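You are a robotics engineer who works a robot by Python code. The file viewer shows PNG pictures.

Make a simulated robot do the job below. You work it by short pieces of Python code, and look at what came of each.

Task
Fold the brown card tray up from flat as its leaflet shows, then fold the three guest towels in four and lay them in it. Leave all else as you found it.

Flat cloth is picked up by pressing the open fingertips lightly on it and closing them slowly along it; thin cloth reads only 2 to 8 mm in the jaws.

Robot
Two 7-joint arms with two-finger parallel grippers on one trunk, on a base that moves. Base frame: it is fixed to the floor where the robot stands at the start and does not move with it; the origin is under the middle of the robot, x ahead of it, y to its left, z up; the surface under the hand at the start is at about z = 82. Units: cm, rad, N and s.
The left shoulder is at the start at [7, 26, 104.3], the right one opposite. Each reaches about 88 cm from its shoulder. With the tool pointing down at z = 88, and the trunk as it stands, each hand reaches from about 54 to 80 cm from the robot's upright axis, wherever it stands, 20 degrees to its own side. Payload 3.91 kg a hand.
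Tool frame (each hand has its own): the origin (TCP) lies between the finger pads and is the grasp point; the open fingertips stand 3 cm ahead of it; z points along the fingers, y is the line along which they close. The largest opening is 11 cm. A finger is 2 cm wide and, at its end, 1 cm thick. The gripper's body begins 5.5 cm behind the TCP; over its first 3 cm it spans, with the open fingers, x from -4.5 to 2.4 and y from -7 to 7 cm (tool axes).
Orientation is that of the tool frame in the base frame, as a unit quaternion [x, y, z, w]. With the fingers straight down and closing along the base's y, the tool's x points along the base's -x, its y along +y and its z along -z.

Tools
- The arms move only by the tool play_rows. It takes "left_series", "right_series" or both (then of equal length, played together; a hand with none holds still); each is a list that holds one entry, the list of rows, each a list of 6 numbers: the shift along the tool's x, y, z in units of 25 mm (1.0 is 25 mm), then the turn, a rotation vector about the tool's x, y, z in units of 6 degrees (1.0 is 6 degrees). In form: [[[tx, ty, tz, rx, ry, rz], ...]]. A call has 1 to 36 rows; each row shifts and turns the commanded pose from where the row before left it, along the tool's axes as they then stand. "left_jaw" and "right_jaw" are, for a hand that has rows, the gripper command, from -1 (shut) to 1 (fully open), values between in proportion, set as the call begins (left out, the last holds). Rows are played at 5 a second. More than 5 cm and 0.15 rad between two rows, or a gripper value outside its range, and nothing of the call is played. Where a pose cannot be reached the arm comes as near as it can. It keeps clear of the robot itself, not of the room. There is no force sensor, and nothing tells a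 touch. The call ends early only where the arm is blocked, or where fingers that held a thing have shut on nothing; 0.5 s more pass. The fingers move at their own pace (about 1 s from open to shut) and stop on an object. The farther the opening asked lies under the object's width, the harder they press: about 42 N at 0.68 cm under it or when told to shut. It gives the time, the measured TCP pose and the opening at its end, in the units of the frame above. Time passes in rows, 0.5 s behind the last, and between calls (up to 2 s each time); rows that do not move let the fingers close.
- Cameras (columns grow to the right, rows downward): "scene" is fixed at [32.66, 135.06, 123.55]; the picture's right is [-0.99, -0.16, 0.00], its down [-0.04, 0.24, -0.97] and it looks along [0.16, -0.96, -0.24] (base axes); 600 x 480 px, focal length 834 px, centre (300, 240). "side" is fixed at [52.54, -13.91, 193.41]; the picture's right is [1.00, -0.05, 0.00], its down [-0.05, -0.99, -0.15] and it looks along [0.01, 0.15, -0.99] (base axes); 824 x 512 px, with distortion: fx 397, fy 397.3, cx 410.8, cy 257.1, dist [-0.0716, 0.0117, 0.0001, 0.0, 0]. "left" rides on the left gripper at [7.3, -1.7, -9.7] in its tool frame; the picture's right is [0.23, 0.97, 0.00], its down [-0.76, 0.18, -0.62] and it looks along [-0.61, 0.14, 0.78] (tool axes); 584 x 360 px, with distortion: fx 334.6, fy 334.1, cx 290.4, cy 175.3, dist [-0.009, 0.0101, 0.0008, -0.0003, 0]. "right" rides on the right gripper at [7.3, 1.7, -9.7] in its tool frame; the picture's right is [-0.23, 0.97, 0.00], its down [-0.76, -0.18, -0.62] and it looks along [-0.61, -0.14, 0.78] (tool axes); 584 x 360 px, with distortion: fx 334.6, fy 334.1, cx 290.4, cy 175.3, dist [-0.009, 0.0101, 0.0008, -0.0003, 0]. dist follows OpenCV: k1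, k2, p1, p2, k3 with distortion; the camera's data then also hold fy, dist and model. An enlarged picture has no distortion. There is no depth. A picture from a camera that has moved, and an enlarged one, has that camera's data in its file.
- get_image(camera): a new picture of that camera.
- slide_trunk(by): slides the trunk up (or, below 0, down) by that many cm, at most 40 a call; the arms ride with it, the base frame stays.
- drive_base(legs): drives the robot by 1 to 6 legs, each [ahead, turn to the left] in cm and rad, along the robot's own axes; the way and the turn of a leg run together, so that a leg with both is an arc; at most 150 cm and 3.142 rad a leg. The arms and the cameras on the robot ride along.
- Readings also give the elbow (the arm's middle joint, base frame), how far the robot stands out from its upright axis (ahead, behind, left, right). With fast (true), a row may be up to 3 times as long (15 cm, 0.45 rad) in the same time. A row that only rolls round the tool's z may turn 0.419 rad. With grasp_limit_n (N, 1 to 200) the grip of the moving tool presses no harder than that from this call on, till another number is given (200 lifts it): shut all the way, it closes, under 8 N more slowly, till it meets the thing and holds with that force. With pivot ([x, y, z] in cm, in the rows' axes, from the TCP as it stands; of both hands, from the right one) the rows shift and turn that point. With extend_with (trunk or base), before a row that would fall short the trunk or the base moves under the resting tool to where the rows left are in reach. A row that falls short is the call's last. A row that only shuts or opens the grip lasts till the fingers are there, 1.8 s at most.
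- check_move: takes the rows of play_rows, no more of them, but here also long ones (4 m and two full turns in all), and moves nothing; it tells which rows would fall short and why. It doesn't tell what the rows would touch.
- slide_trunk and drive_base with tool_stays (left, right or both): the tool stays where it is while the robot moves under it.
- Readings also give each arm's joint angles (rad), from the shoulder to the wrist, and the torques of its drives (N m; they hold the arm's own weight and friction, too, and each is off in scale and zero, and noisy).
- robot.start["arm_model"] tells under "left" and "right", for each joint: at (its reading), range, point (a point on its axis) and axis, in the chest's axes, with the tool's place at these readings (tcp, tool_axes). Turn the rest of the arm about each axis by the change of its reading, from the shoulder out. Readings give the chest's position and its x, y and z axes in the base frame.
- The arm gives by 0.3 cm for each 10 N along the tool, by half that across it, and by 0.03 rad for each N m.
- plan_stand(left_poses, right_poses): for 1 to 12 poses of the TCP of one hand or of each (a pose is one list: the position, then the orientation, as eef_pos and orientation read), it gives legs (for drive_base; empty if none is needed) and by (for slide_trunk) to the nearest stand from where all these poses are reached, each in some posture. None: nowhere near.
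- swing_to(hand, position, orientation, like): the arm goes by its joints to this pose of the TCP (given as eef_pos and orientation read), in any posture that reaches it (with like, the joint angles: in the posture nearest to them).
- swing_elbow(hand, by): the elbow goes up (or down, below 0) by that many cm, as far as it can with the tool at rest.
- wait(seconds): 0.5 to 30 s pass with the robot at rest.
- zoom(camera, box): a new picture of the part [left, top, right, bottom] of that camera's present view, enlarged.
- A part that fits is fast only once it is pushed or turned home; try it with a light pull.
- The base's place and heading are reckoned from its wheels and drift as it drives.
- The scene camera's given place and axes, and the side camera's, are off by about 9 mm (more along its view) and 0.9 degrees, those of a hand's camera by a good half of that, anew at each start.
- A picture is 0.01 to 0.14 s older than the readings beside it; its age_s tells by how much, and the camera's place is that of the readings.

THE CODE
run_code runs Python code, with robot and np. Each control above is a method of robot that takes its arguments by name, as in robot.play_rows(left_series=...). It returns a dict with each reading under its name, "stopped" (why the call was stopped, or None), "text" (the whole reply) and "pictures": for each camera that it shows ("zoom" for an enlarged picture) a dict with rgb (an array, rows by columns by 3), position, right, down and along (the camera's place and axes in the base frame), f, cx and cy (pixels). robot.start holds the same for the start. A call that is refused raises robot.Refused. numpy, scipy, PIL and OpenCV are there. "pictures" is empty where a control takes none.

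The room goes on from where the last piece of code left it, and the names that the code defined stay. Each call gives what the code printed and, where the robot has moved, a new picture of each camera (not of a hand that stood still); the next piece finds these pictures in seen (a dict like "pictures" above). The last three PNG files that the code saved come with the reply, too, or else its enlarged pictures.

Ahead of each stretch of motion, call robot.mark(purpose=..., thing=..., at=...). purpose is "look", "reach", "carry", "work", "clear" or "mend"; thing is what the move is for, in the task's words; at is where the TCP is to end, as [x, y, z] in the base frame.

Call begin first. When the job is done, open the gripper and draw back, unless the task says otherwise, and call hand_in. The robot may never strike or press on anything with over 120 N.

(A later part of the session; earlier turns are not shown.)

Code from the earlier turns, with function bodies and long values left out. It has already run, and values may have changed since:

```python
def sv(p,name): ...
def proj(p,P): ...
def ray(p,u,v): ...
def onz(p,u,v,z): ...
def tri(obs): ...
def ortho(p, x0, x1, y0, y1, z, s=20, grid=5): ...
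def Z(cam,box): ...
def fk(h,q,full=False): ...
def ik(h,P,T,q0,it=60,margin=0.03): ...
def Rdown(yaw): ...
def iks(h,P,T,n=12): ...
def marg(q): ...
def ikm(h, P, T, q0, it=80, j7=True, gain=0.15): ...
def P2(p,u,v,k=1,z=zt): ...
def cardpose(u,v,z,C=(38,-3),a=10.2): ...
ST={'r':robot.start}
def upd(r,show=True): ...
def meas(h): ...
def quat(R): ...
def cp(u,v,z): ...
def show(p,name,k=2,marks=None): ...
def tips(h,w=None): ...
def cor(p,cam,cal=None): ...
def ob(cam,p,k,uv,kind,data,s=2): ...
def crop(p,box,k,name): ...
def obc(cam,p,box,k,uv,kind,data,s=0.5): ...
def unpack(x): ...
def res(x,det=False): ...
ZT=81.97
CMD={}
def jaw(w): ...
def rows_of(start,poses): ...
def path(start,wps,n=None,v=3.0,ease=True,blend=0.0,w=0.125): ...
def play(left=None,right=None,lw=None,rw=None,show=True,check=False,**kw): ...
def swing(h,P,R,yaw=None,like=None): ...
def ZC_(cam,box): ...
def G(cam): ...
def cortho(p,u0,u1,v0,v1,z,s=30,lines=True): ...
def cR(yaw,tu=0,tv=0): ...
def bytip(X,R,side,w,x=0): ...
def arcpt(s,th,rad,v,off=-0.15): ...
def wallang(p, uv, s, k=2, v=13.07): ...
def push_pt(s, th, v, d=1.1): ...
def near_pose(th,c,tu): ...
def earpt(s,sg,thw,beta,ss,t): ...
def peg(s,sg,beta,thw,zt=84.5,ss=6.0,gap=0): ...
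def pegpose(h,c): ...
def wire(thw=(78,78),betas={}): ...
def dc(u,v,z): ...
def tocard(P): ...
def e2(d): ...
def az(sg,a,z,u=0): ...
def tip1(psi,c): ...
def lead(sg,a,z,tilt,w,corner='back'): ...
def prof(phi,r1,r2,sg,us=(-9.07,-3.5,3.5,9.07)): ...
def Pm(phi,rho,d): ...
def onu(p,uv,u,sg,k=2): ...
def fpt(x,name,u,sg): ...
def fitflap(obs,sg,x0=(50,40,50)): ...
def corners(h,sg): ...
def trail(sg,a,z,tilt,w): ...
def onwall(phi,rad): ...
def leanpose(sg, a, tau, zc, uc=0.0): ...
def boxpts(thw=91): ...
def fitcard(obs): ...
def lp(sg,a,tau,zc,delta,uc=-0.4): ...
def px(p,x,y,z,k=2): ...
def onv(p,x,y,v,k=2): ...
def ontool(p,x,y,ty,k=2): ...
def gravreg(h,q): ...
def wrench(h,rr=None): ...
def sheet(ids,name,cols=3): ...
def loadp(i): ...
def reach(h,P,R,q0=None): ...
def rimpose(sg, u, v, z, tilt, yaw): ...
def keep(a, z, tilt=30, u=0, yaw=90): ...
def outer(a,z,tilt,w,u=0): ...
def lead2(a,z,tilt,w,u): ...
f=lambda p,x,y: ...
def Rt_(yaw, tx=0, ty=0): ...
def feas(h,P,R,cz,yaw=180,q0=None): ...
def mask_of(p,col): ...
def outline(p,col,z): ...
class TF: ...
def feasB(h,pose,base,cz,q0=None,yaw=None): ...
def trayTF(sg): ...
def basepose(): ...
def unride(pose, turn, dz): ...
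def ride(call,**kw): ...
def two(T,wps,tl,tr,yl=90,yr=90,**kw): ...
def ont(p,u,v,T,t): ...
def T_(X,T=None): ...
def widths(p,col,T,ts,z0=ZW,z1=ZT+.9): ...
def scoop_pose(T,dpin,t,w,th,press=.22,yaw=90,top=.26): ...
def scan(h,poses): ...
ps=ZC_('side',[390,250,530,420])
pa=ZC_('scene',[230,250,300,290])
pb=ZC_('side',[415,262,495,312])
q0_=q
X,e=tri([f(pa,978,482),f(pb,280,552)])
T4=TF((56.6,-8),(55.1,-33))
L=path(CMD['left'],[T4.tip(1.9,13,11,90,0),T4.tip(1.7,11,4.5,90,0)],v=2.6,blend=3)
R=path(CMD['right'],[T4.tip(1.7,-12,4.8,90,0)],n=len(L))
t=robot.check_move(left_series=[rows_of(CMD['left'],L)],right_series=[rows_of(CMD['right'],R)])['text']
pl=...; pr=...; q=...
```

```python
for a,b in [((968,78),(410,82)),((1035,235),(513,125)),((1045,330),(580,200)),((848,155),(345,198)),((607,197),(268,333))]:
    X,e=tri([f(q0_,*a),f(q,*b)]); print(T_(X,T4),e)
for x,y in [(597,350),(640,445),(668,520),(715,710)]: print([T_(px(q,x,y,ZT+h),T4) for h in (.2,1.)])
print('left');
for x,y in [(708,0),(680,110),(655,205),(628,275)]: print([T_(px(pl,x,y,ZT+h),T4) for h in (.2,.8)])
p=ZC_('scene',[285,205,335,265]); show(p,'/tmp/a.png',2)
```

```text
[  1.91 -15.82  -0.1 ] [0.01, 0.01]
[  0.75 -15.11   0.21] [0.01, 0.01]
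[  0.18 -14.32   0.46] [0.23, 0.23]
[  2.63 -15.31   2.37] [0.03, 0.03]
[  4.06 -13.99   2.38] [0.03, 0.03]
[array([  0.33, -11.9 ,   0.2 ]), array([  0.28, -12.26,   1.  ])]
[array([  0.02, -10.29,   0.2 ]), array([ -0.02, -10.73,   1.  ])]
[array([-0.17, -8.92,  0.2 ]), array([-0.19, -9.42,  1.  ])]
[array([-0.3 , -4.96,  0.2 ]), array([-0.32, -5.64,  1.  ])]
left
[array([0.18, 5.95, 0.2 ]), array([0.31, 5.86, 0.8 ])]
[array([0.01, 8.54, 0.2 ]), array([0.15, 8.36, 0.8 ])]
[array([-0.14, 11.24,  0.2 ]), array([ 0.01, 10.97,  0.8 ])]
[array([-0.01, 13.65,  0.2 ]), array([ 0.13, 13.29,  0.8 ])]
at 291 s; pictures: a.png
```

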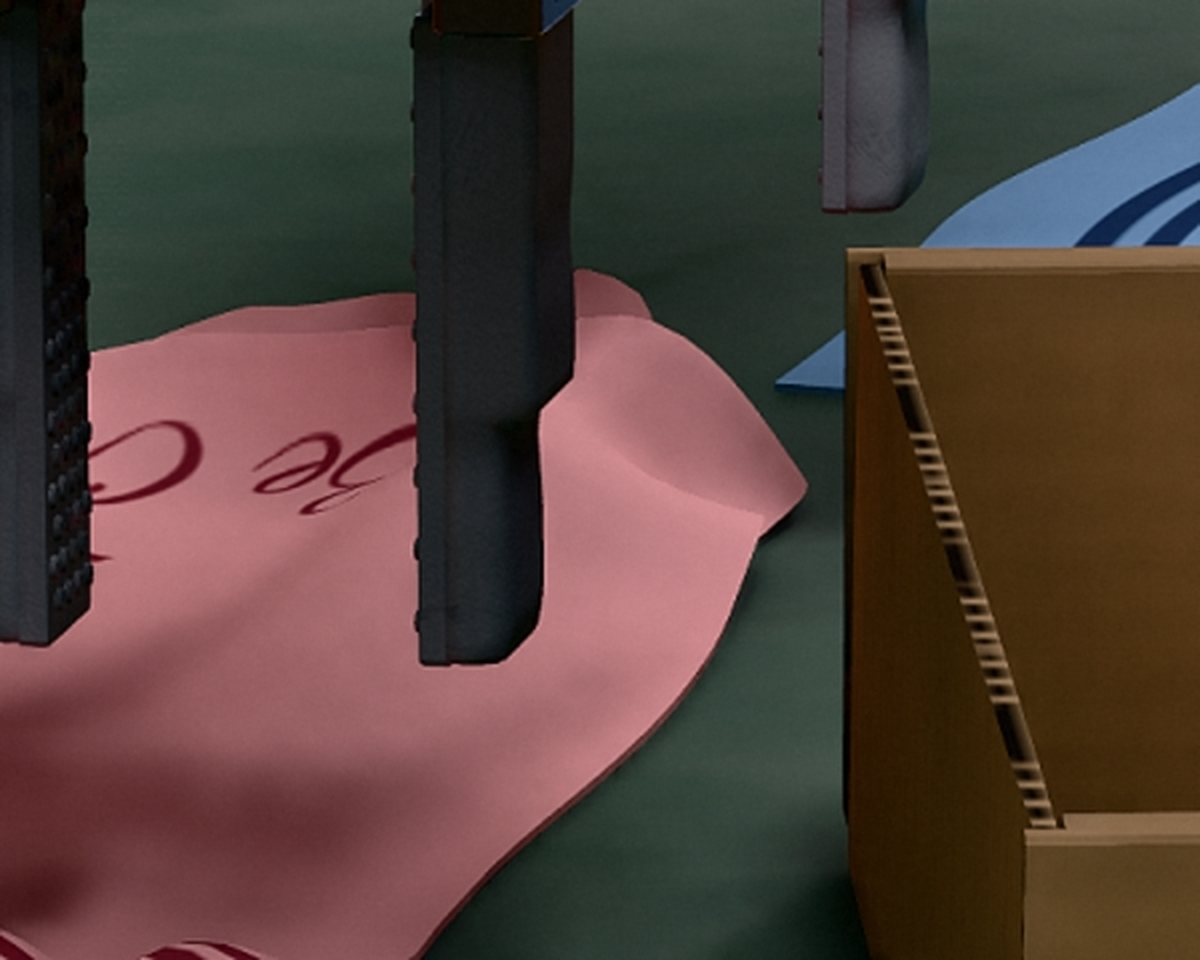

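```python
print(ont(p,(640+.5)/2,(316+.5)/2,T4,-14),ont(p,300,185,T4,-12))
L=path(CMD['left'],[T4.tip(1.65,11.2,2,90,1.5),T4.tip(1.65,11.2,.05,90,1.5)],n=6,blend=.3)
R=path(CMD['right'],[T4.tip(2.5,-12,2.8,90,0),T4.tip(2.5,-12,.65,90,0)],n=6,blend=.3)
robot.mark(purpose='reach',thing='pink guest towel',at=R[-1][0].tolist())
r=play(L,R)
q=ZC_('right',[150,0,450,185]); show(q,'/tmp/a.png',2)
r=play(None,None,2.2,2.2,show=False)
r=play([CMD['left']]*2,[CMD['right']]*2,0,0)
q=ZC_('right',[150,0,450,185]); show(q,'/tmp/b.png',2)
pl=ZC_('left',[150,30,450,215]); show(pl,'/tmp/c.png',2)
```

```text
[  2.23 -14.     2.58] [  2.35 -12.     2.3 ]
t 293.1 stopped None
  left [58.03 -9.58 85.08] [-0.687, 0.727, -0.009, 0.008] w 4.19 q [ 1.613 -0.04  -2.107  1.166 -1.082  0.218 -1.698] tau [17.34  0.66  5.83 -1.09  0.4  -0.22 -0.04]
  right [ 57.46 -32.62  85.6 ] [-0.685, 0.729, 0.001, 0.001] w 4.19 q [ 1.555  0.185 -1.981  1.    -1.21   0.208  0.677] tau [27.33  1.27  5.75  1.36 -0.11 -0.1   0.08]
  TEXT: ["left joints allow a turn about the tool's z of: [1.571, -4.887]", "right joints allow a turn about the tool's z of: [2.443, -4.014]"]
   left rows 6 meas-cmd [-0.059 -0.166  0.061] [-0.035  0.123  0.192]
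   right rows 6 meas-cmd [-0.167  0.008 -0.02 ] [ 0.162 -0.005 -0.131]
   left rows 1 meas-cmd [ 0.001 -0.196  0.081] [-0.203 -0.035  0.269]
   right rows 1 meas-cmd [-0.227  0.008  0.   ] [ 0.079 -0.083 -0.131]
t 300.3 stopped None
  left [57.98 -9.61 85.12] [-0.688, 0.726, -0.008, 0.008] w 0.28 q [ 1.613 -0.044 -2.107  1.161 -1.086  0.222 -1.698] tau [16.78  0.46  5.75 -1.18  0.38 -0.11 -0.08]
  right [ 57.51 -32.53  85.87] [-0.685, 0.729, -0.002, 0.003] w 0.62 q [ 1.56   0.187 -1.976  1.011 -1.21   0.201  0.682] tau [23.35  1.76  4.43  1.47 -0.39  0.02  0.04]
  TEXT: ["left joints allow a turn about the tool's z of: [1.571, -4.887]", "right joints allow a turn about the tool's z of: [2.443, -4.014]"]
   left rows 2 meas-cmd [-0.109 -0.196  0.101] [0.046 0.202 0.355]
   right rows 2 meas-cmd [-0.117  0.098  0.25 ] [ 0.069 -0.407 -0.131]
at 300 s; pictures: scene, right, left, side, a.png, b.png, c.png
```

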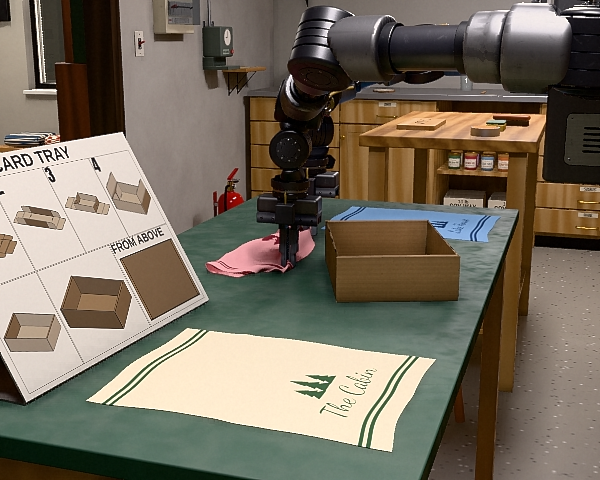

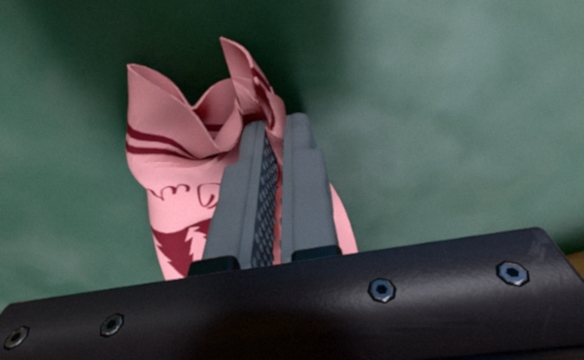

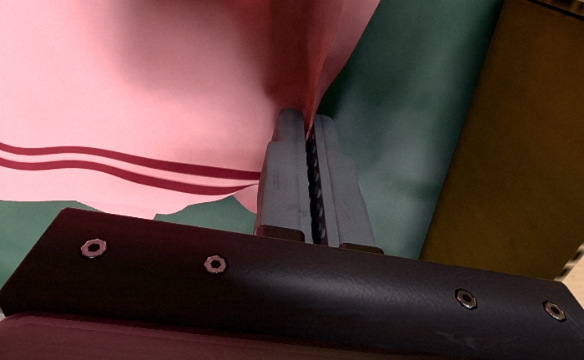

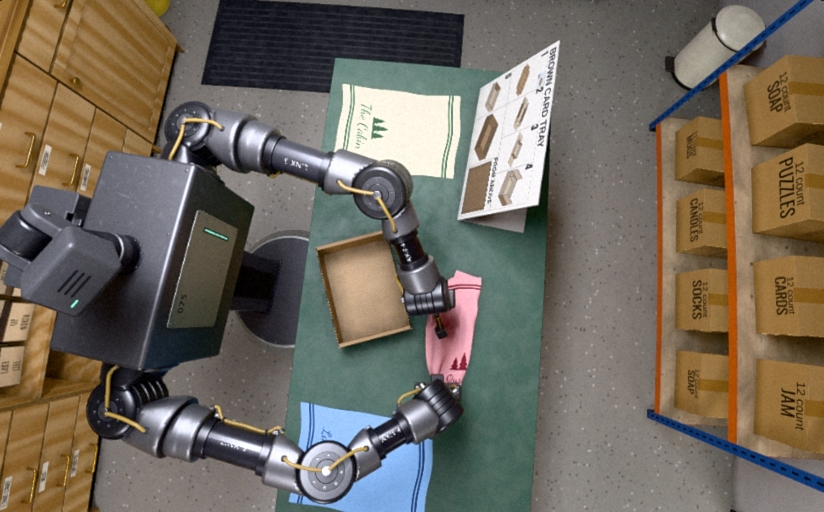

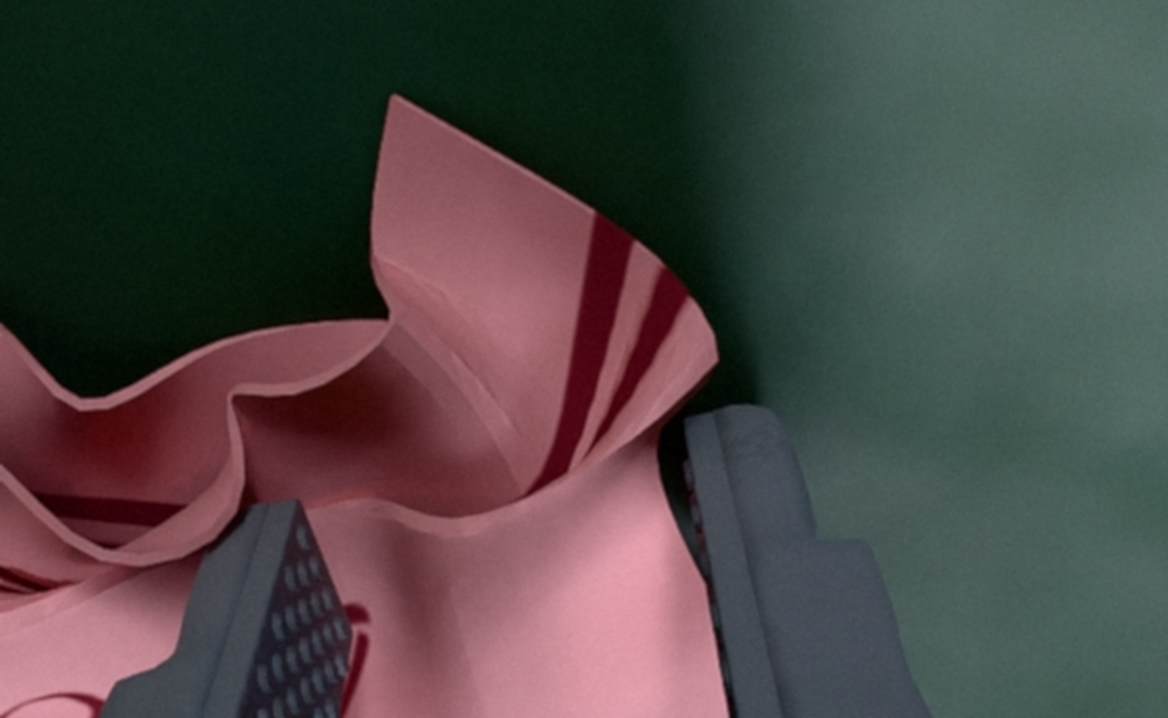

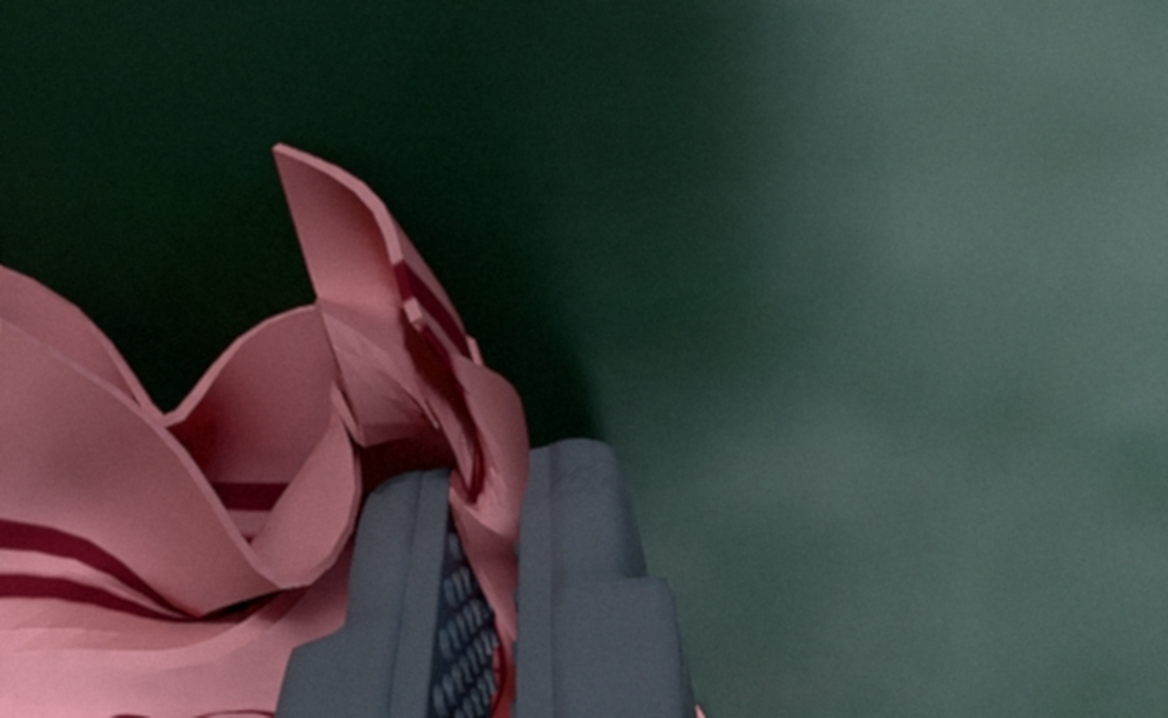

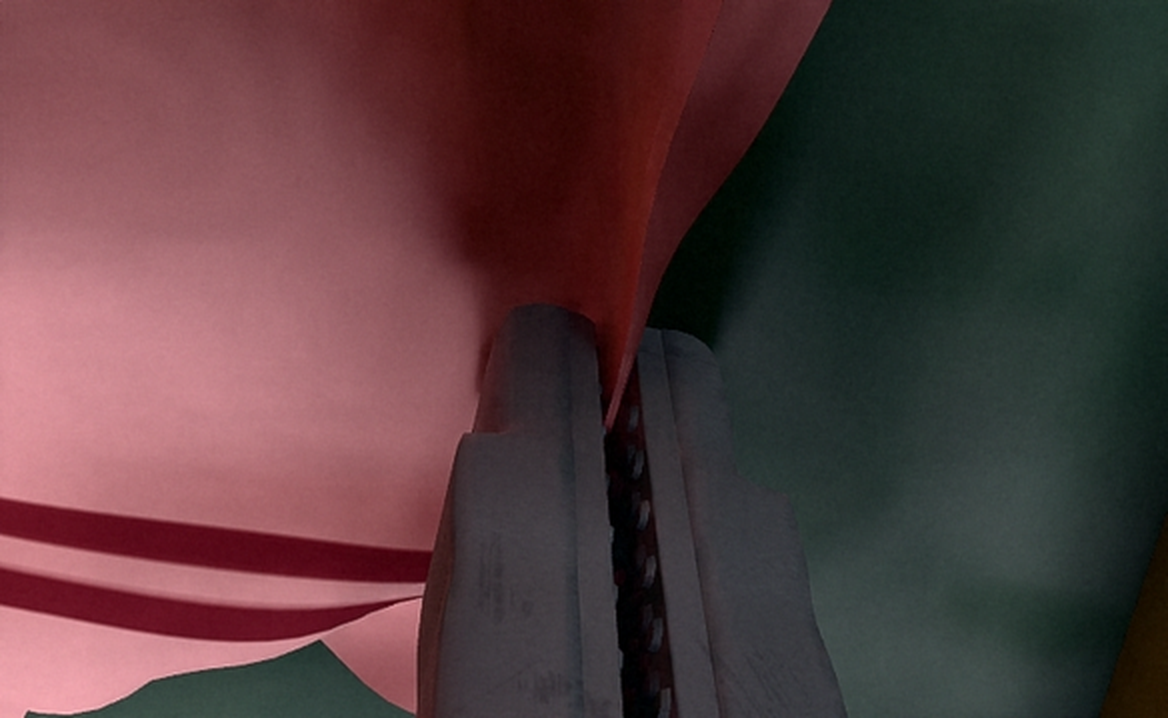

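```python
R=[CMD['right']]*2+path(CMD['right'],[T4.tip(2.5,-12,5,90,0),T4.tip(0,-15,14,90,0)],v=2.4,blend=2)
L=[CMD['left']]*7+path(CMD['left'],[T4.tip(2.5,11.5,6,90,3),T4.tip(5,14,24,90,10),T4.tip(5,17,42,90,20)],v=2.6,blend=3)
t=robot.check_move(left_series=[rows_of(CMD['left'],L)],right_series=[rows_of(CMD['right'],R+[R[-1]]*(len(L)-len(R)))])['text']; print(t,len(L))
if t.startswith('every'):
    robot.mark(purpose='mend',thing='pink guest towel',at=L[-1][0].tolist())
    r=play(L,R,None,4.5)
    p=ZC_('scene',[170,0,370,290]); show(p,'/tmp/a.png',2)
    pr=G('right'); show(pr,'/tmp/b.png',2)
```

```text
every row is in reach 29
t 307.0 stopped None
  left [ 60.88  -3.98 126.6 ] [-0.675, 0.717, -0.123, 0.119] w 0.28 q [ 2.452  0.052 -2.154  1.342 -1.236  0.628 -1.751] tau [15.41  2.48  4.2  -5.19  0.04 -0.31 -0.11]
  right [ 54.79 -35.49  98.93] [-0.685, 0.729, 0.001, -0.001] w 4.53 q [ 1.862  0.316 -2.044  1.311 -1.272  0.365  0.801] tau [25.59  1.27  6.55  0.17 -0.01 -0.07  0.03]
  TEXT: ["left joints allow a turn about the tool's z of: [1.396, -4.712]", "right joints allow a turn about the tool's z of: [2.269, -4.014]"]
   left rows 29 meas-cmd [ 0.045 -0.211 -0.189] [0.28  0.267 0.024]
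   right rows 29 meas-cmd [-0.162 -0.017 -0.04 ] [ 0.005  0.162 -0.131]
at 308 s; pictures: scene, right, left, side, a.png, b.png
```

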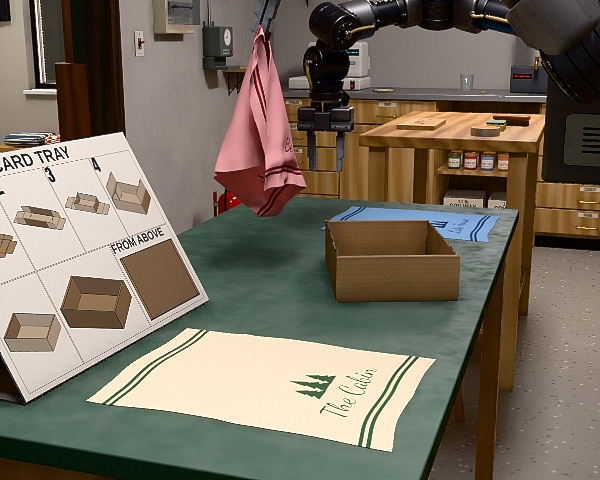

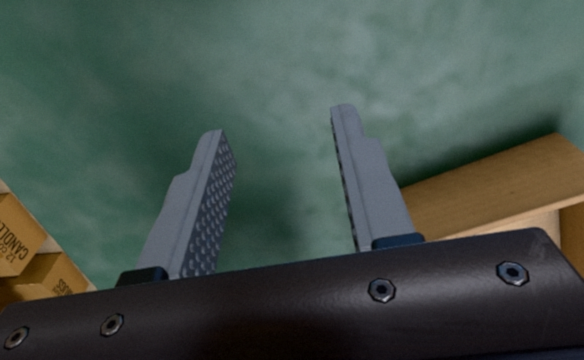

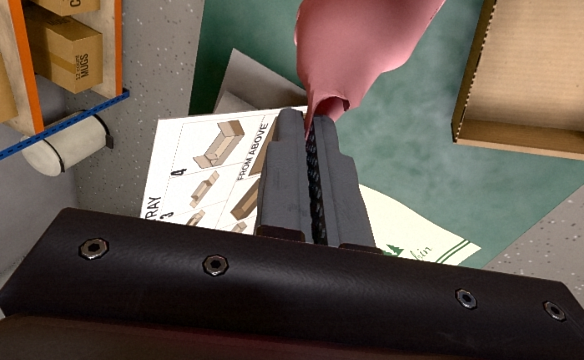

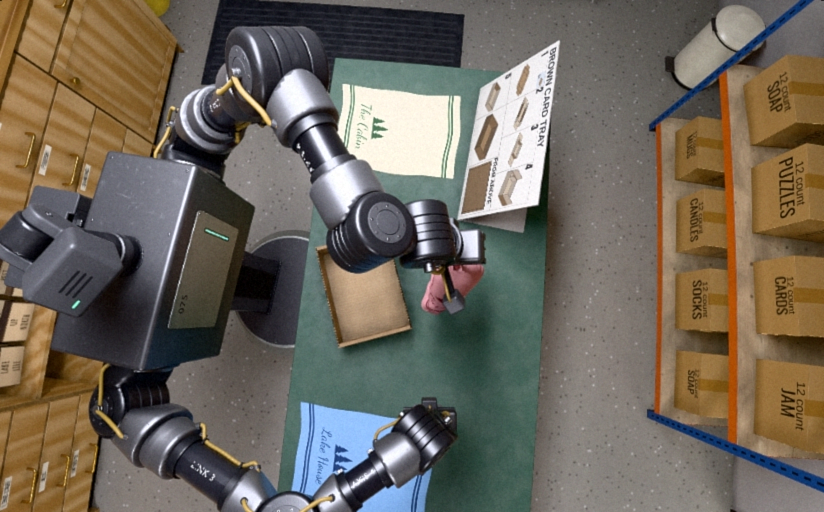

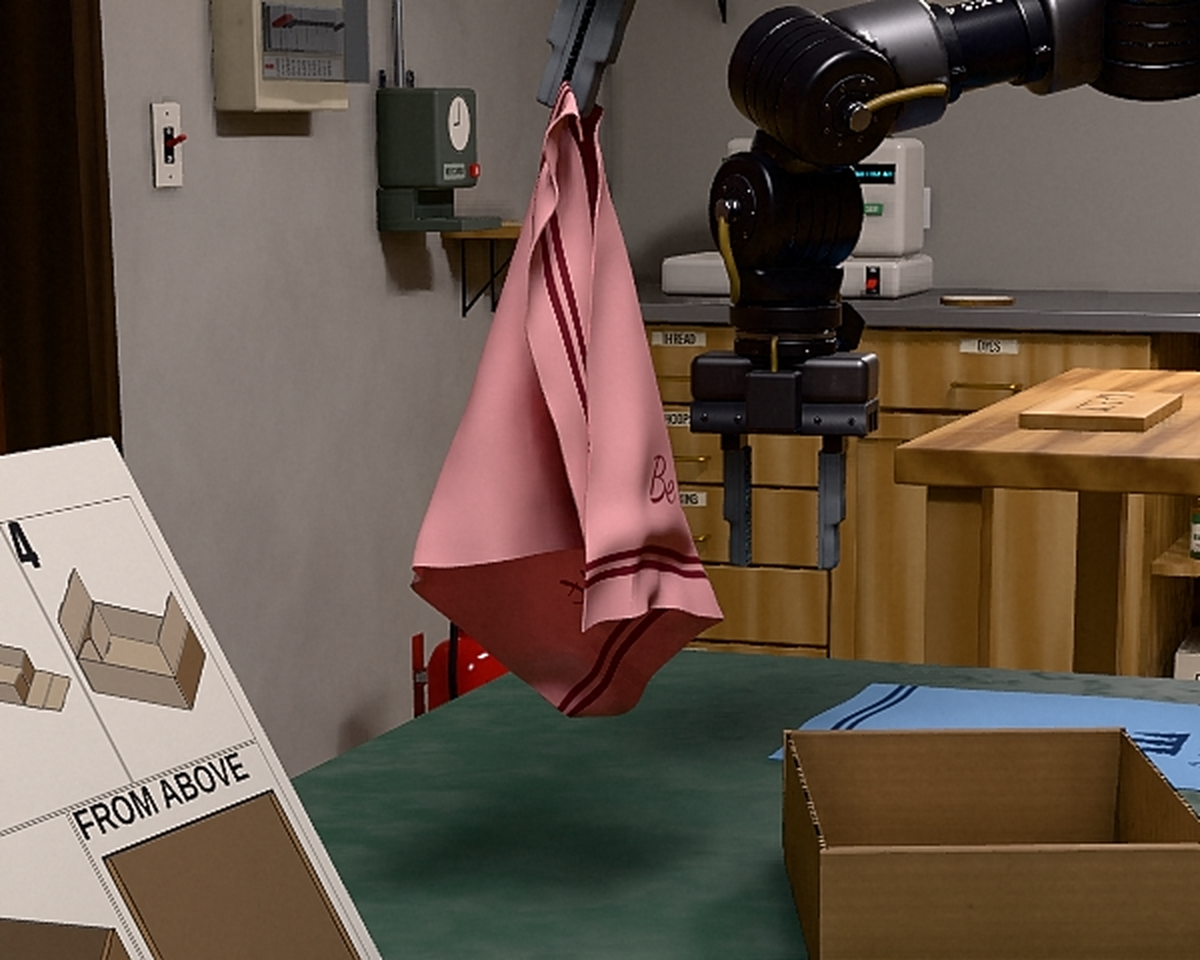

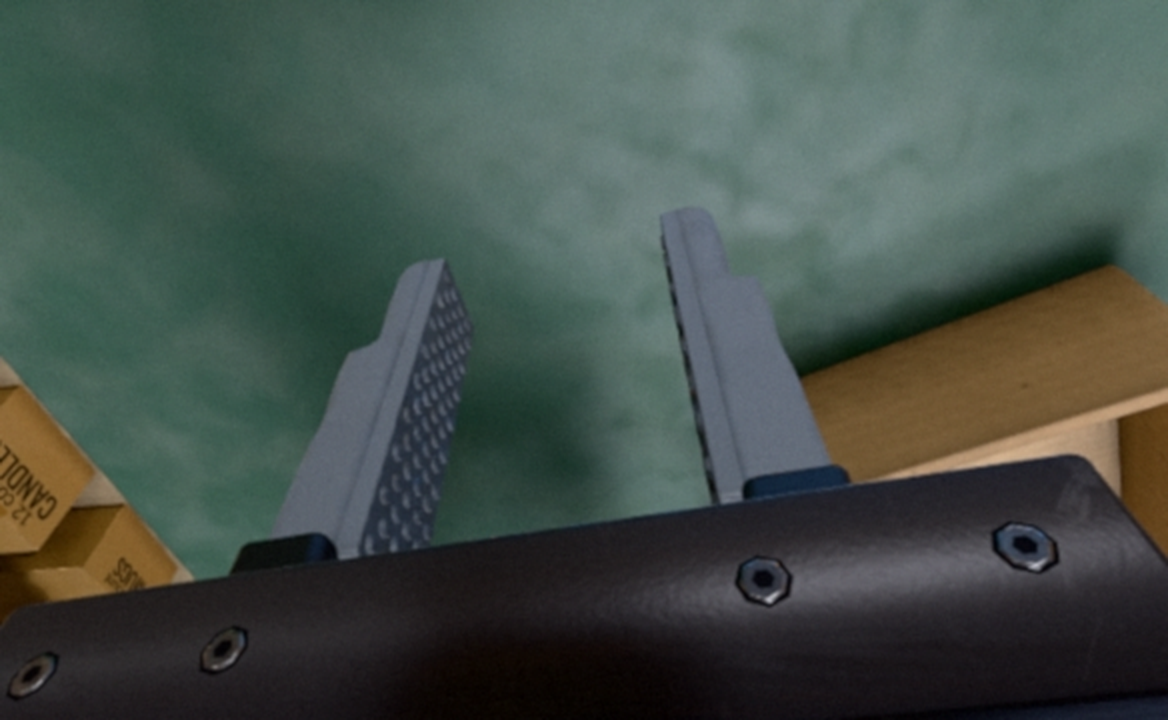

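```python
def Rh(az,pitch=0,up=1):
    a=np.radians(az); e=np.radians(pitch)
    z=np.array([np.cos(a)*np.cos(e),np.sin(a)*np.cos(e),np.sin(e)]); y=np.array([np.sin(a),-np.cos(a),0])*up; x=np.cross(y,z)
    return np.stack([x,y,z],1)
print(Rh(35).round(2))
for y in (-4,0,4):
    d=ray(p,582/2,630/2); s=(y-p['position'][1])/d[1]; print('C1',p['position']+s*d-[0,0,ZT])
for up in (1,-1):
  for az in (30,45,60,75,90):
    Rm=Rh(az,0,up); o=[]
    for back in (12,-2):
        tip=np.array([66,-7.2,ZT+17])-back*Rm[:,2]
        best=None
        for j7 in (-2,0,2):
            q0=np.array(ST['r']['right_joint angles']); q0[6]=j7
            qq,e,m=reach('right',tip-3*Rm[:,2],Rm,q0=q0)
            if best is None or (m.min()-e)>best[0]: best=(m.min()-e,qq,e,m)
        o.append((best[1].round(2).tolist(),round(best[2],1),best[3].min().round(2)))
    print(up,az,o)
scan('left',[T4.tip(5,17,43,yaw,20) for yaw in (90,130,170,210,250,290,320)])
```

```text
[[-0.    0.57  0.82]
 [ 0.   -0.82  0.57]
 [ 1.    0.    0.  ]]
C1 [61.146 -4.    15.355]
C1 [60.318  0.    16.097]
C1 [59.491  4.    16.84 ]
1 30 [([0.98, 0.57, -1.69, 2.0, 0.61, -0.49, -2.31], np.float64(0.0), np.float64(0.51)), ([1.04, 0.26, -1.57, 1.53, 0.4, -0.39, -2.12], np.float64(0.0), np.float64(0.67))]
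1 45 [([1.1, 0.67, -1.68, 1.82, 0.34, -0.07, -2.03], np.float64(0.0), np.float64(0.69)), ([1.11, 0.31, -1.57, 1.42, 0.23, -0.04, -1.99], np.float64(0.0), np.float64(0.71))]
1 60 [([1.08, 0.63, -1.47, 1.53, 0.04, 0.42, -1.99], np.float64(0.0), np.float64(0.99)), ([1.19, 0.28, -1.64, 1.23, 0.18, 0.36, -1.88], np.float64(0.0), np.float64(0.68))]
1 75 [([1.18, 0.47, -1.47, 1.08, -0.14, 0.94, -2.04], np.float64(0.0), np.float64(0.87)), ([1.19, 0.18, -1.49, 0.94, -0.1, 0.8, -2.02], np.float64(0.0), np.float64(0.59))]
1 90 [([1.26, 0.13, -1.65, 0.34, 0.0, 1.58, -1.9], np.float64(1.6), np.float64(0.31)), ([1.24, -0.14, -1.65, 0.18, 0.0, 1.47, -1.9], np.float64(0.0), np.float64(0.15))]
-1 30 [([0.86, 0.57, -1.52, 2.0, 0.49, -0.47, 0.79], np.float64(0.0), np.float64(0.51)), ([1.08, 0.26, -1.63, 1.52, 0.44, -0.4, 1.06], np.float64(0.0), np.float64(0.67))]
-1 45 [([1.02, 0.67, -1.56, 1.82, 0.26, -0.06, 1.08], np.float64(0.0), np.float64(0.69)), ([1.11, 0.31, -1.58, 1.42, 0.24, -0.04, 1.16], np.float64(0.0), np.float64(0.71))]
-1 60 [([1.12, 0.63, -1.55, 1.52, 0.12, 0.42, 1.19], np.float64(0.0), np.float64(0.99)), ([1.15, 0.28, -1.56, 1.23, 0.1, 0.36, 1.2], np.float64(0.0), np.float64(0.69))]
-1 75 [([1.2, 0.47, -1.56, 1.08, -0.01, 0.94, 1.2], np.float64(0.0), np.float64(0.87)), ([1.2, 0.19, -1.56, 0.94, -0.0, 0.8, 1.2], np.float64(0.0), np.float64(0.59))]
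-1 90 [([1.25, 0.01, -1.65, 0.08, 0.0, 1.72, 1.24], np.float64(1.5), np.float64(0.05)), ([1.24, -0.14, -1.65, 0.18, 0.0, 1.47, 1.24], np.float64(0.0), np.float64(0.15))]
['0.0/0.30/j5', '0.0/0.30/j5', '0.0/0.30/j5', '0.0/0.30/j5', '0.0/0.30/j5', '0.0/0.30/j5', '0.0/0.28/j5']
at 308 s; pictures: none, as the robot has not moved
```

```python
L=path(CMD['left'],[T4.tip(5,17,43,165,20),T4.tip(5,17,44,240,21),T4.tip(5,17,45,316,22)],n=34,v=5)
Rm=Rh(60,0,-1); tip=np.array([58.8,-20,ZT+20])
R=path(CMD['right'],[(tip-3*Rm[:,2],Rm)],n=26)
R=R+[R[-1]]*(len(L)-len(R))
t=robot.check_move(left_series=[rows_of(CMD['left'],L)],right_series=[rows_of(CMD['right'],R)])['text']; print(t,len(L),np.abs(np.array(rows_of(CMD['left'],L))[:,3:]).max())
if t.startswith('every'):
    robot.mark(purpose='mend',thing='pink guest towel',at=R[-1][0].tolist())
    r=play(L,R)
    robot.wait(seconds=1)
    p=ZC_('scene',[170,0,370,290]); show(p,'/tmp/a.png',2)
    pr=G('right'); show(pr,'/tmp/b.png',2)
    ps=ZC_('side',[400,230,530,350]); show(ps,'/tmp/c.png',2)
```

```text
every row is in reach 34 1.384872982615106
t 317.4 stopped None
  left [ 60.76  -3.95 129.46] [0.396, 0.898, 0.064, 0.179] w 0.28 q [ 2.477  0.051 -2.114  1.292 -1.302  0.62   2.136] tau [14.76  3.25  4.49 -4.6   0.27 -0.48 -0.01]
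  right [ 57.19 -22.64 101.95] [-0.353, 0.612, 0.353, 0.613] w 4.53 q [ 1.042  0.705 -1.319  1.611 -0.091  0.415  1.134] tau [21.06  4.79  9.15  5.57  2.05  0.36  0.07]
  TEXT: ["left joints allow a turn about the tool's z of: [5.411, -0.873]", "right joints allow a turn about the tool's z of: [2.443, -4.538]"]
   left rows 34 meas-cmd [ 0.023 -0.187 -0.292] [-0.193  0.089 -0.198]
   right rows 34 meas-cmd [-0.11  -0.042 -0.02 ] [ 0.041 -0.07  -0.088]
at 320 s; pictures: scene, right, left, side, a.png, b.png, c.png
```

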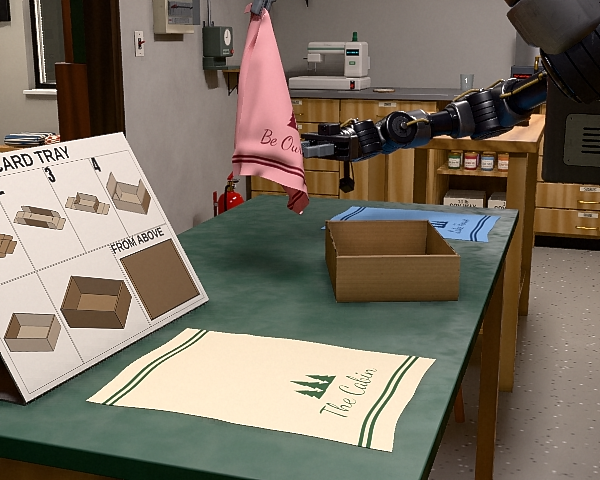

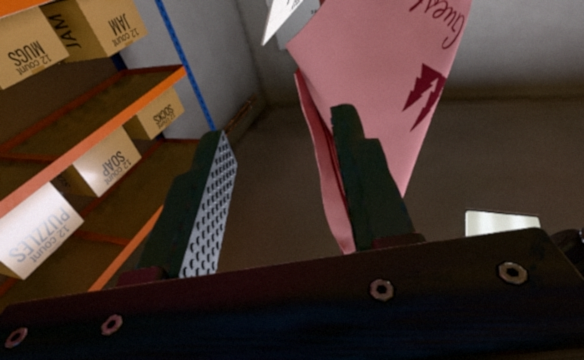

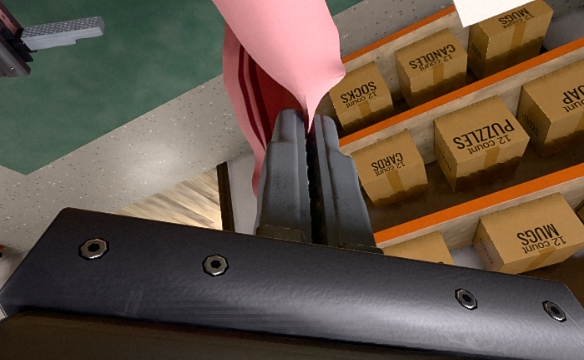

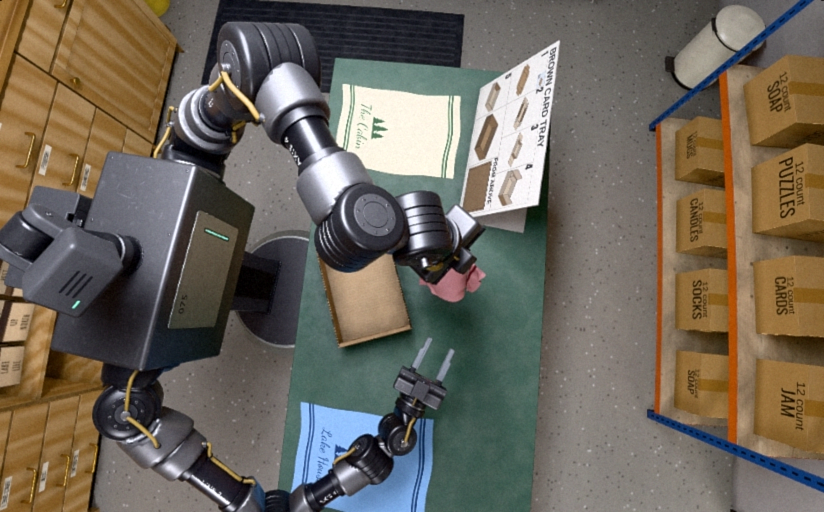

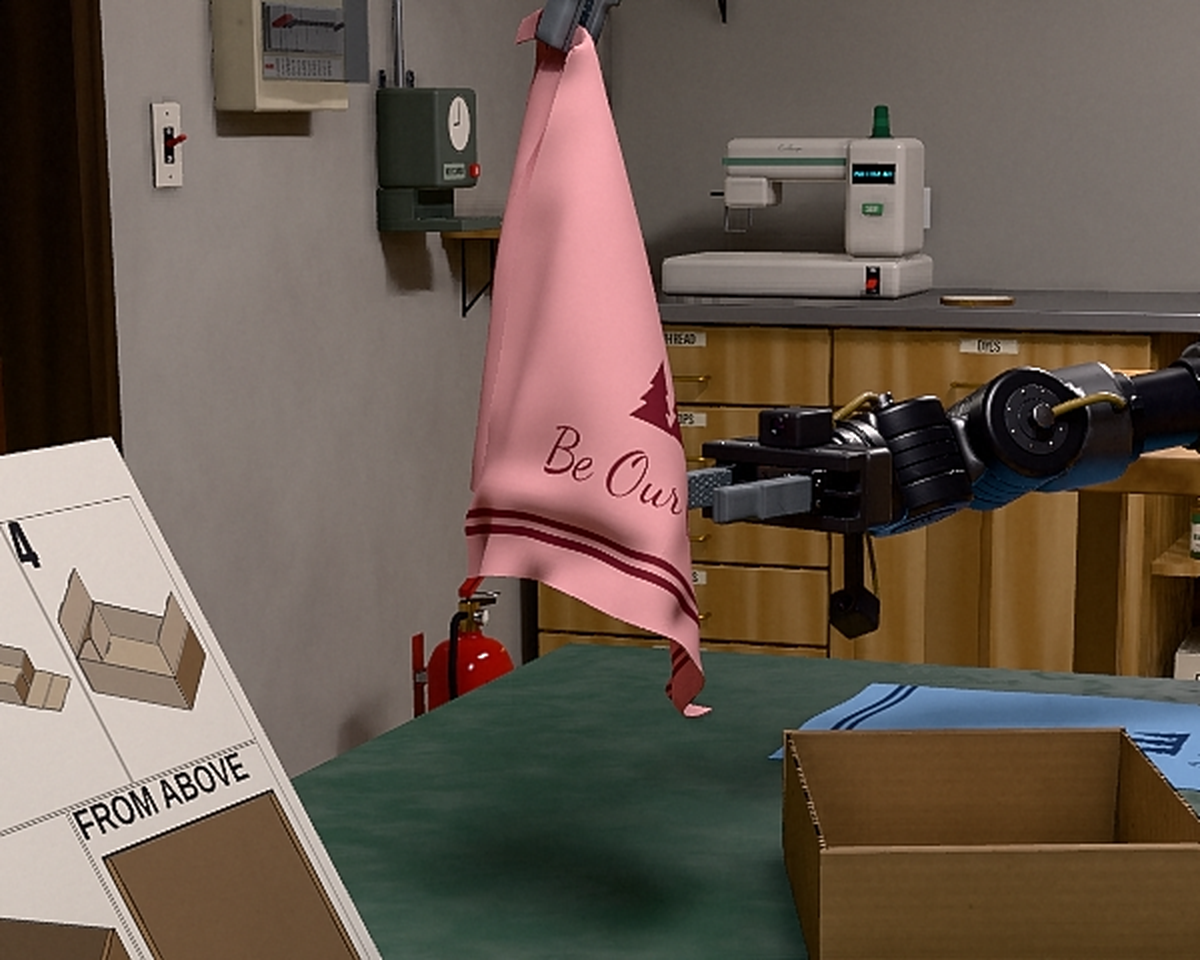

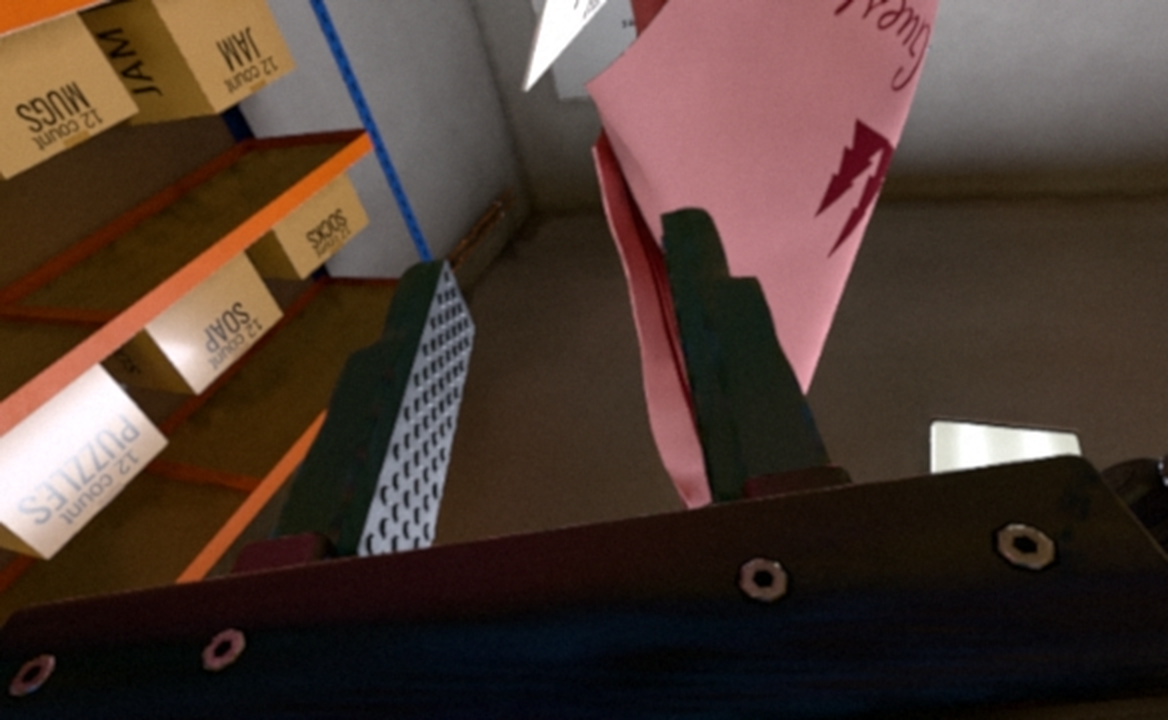

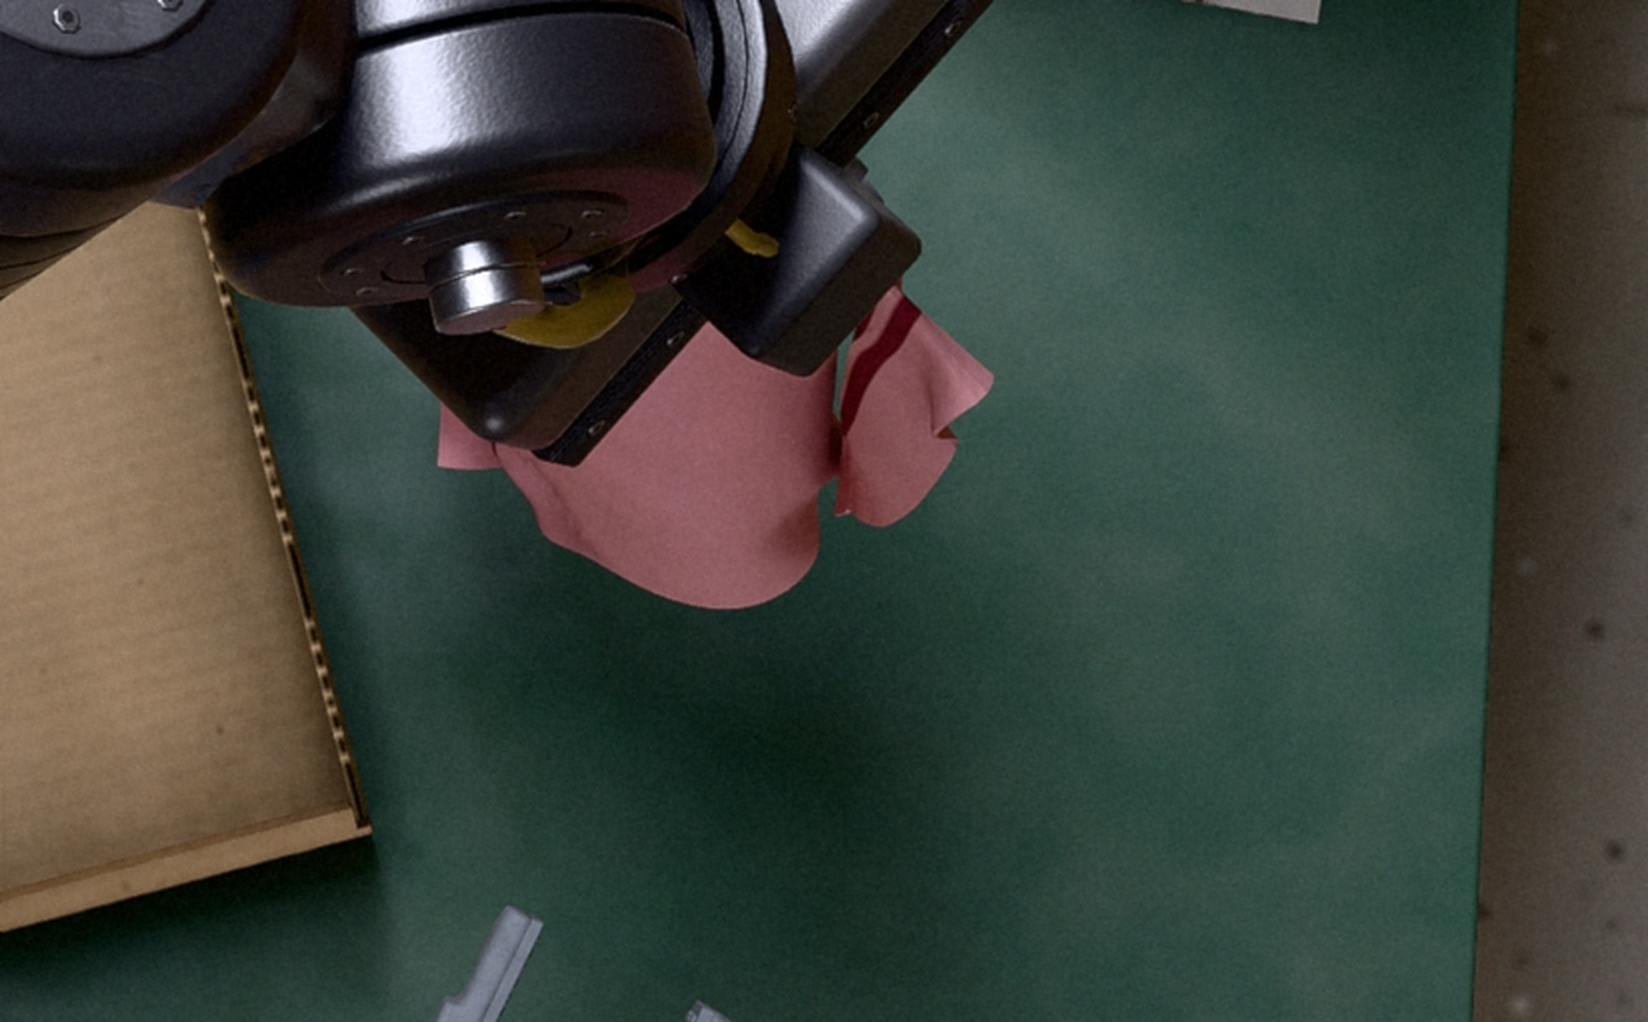

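```python
L=path(CMD['left'],[T4.tip(5,17,45,246,22)],n=13,v=5)
robot.mark(purpose='mend',thing='pink guest towel',at=L[-1][0].tolist())
r=play(L,None)
p=ZC_('scene',[170,0,370,290]); show(p,'/tmp/a.png',2)
pr=G('right'); show(pr,'/tmp/b.png',2)
ps=ZC_('side',[400,230,530,350]); show(ps,'/tmp/c.png',2)
```

```text
t 323.5 stopped None
  left [ 60.79  -3.87 129.46] [0.838, 0.512, 0.154, 0.11] w 0.28 q [ 2.545  0.021 -2.262  1.342 -1.124  0.71   1.009] tau [14.13  3.78  3.36 -5.6   0.11 -0.33 -0.1 ]
  right [ 57.2  -22.63 101.94] [-0.353, 0.612, 0.353, 0.613] w 4.53 q [ 1.044  0.705 -1.319  1.613 -0.091  0.415  1.134] tau [20.99  4.91  9.05  5.65  2.06  0.38  0.05]
  TEXT: ["left joints allow a turn about the tool's z of: [4.189, -2.094]"]
   left rows 13 meas-cmd [ 0.053 -0.107 -0.292] [-0.346  0.207  0.212]
at 325 s; pictures: scene, left, side, a.png, b.png, c.png
```

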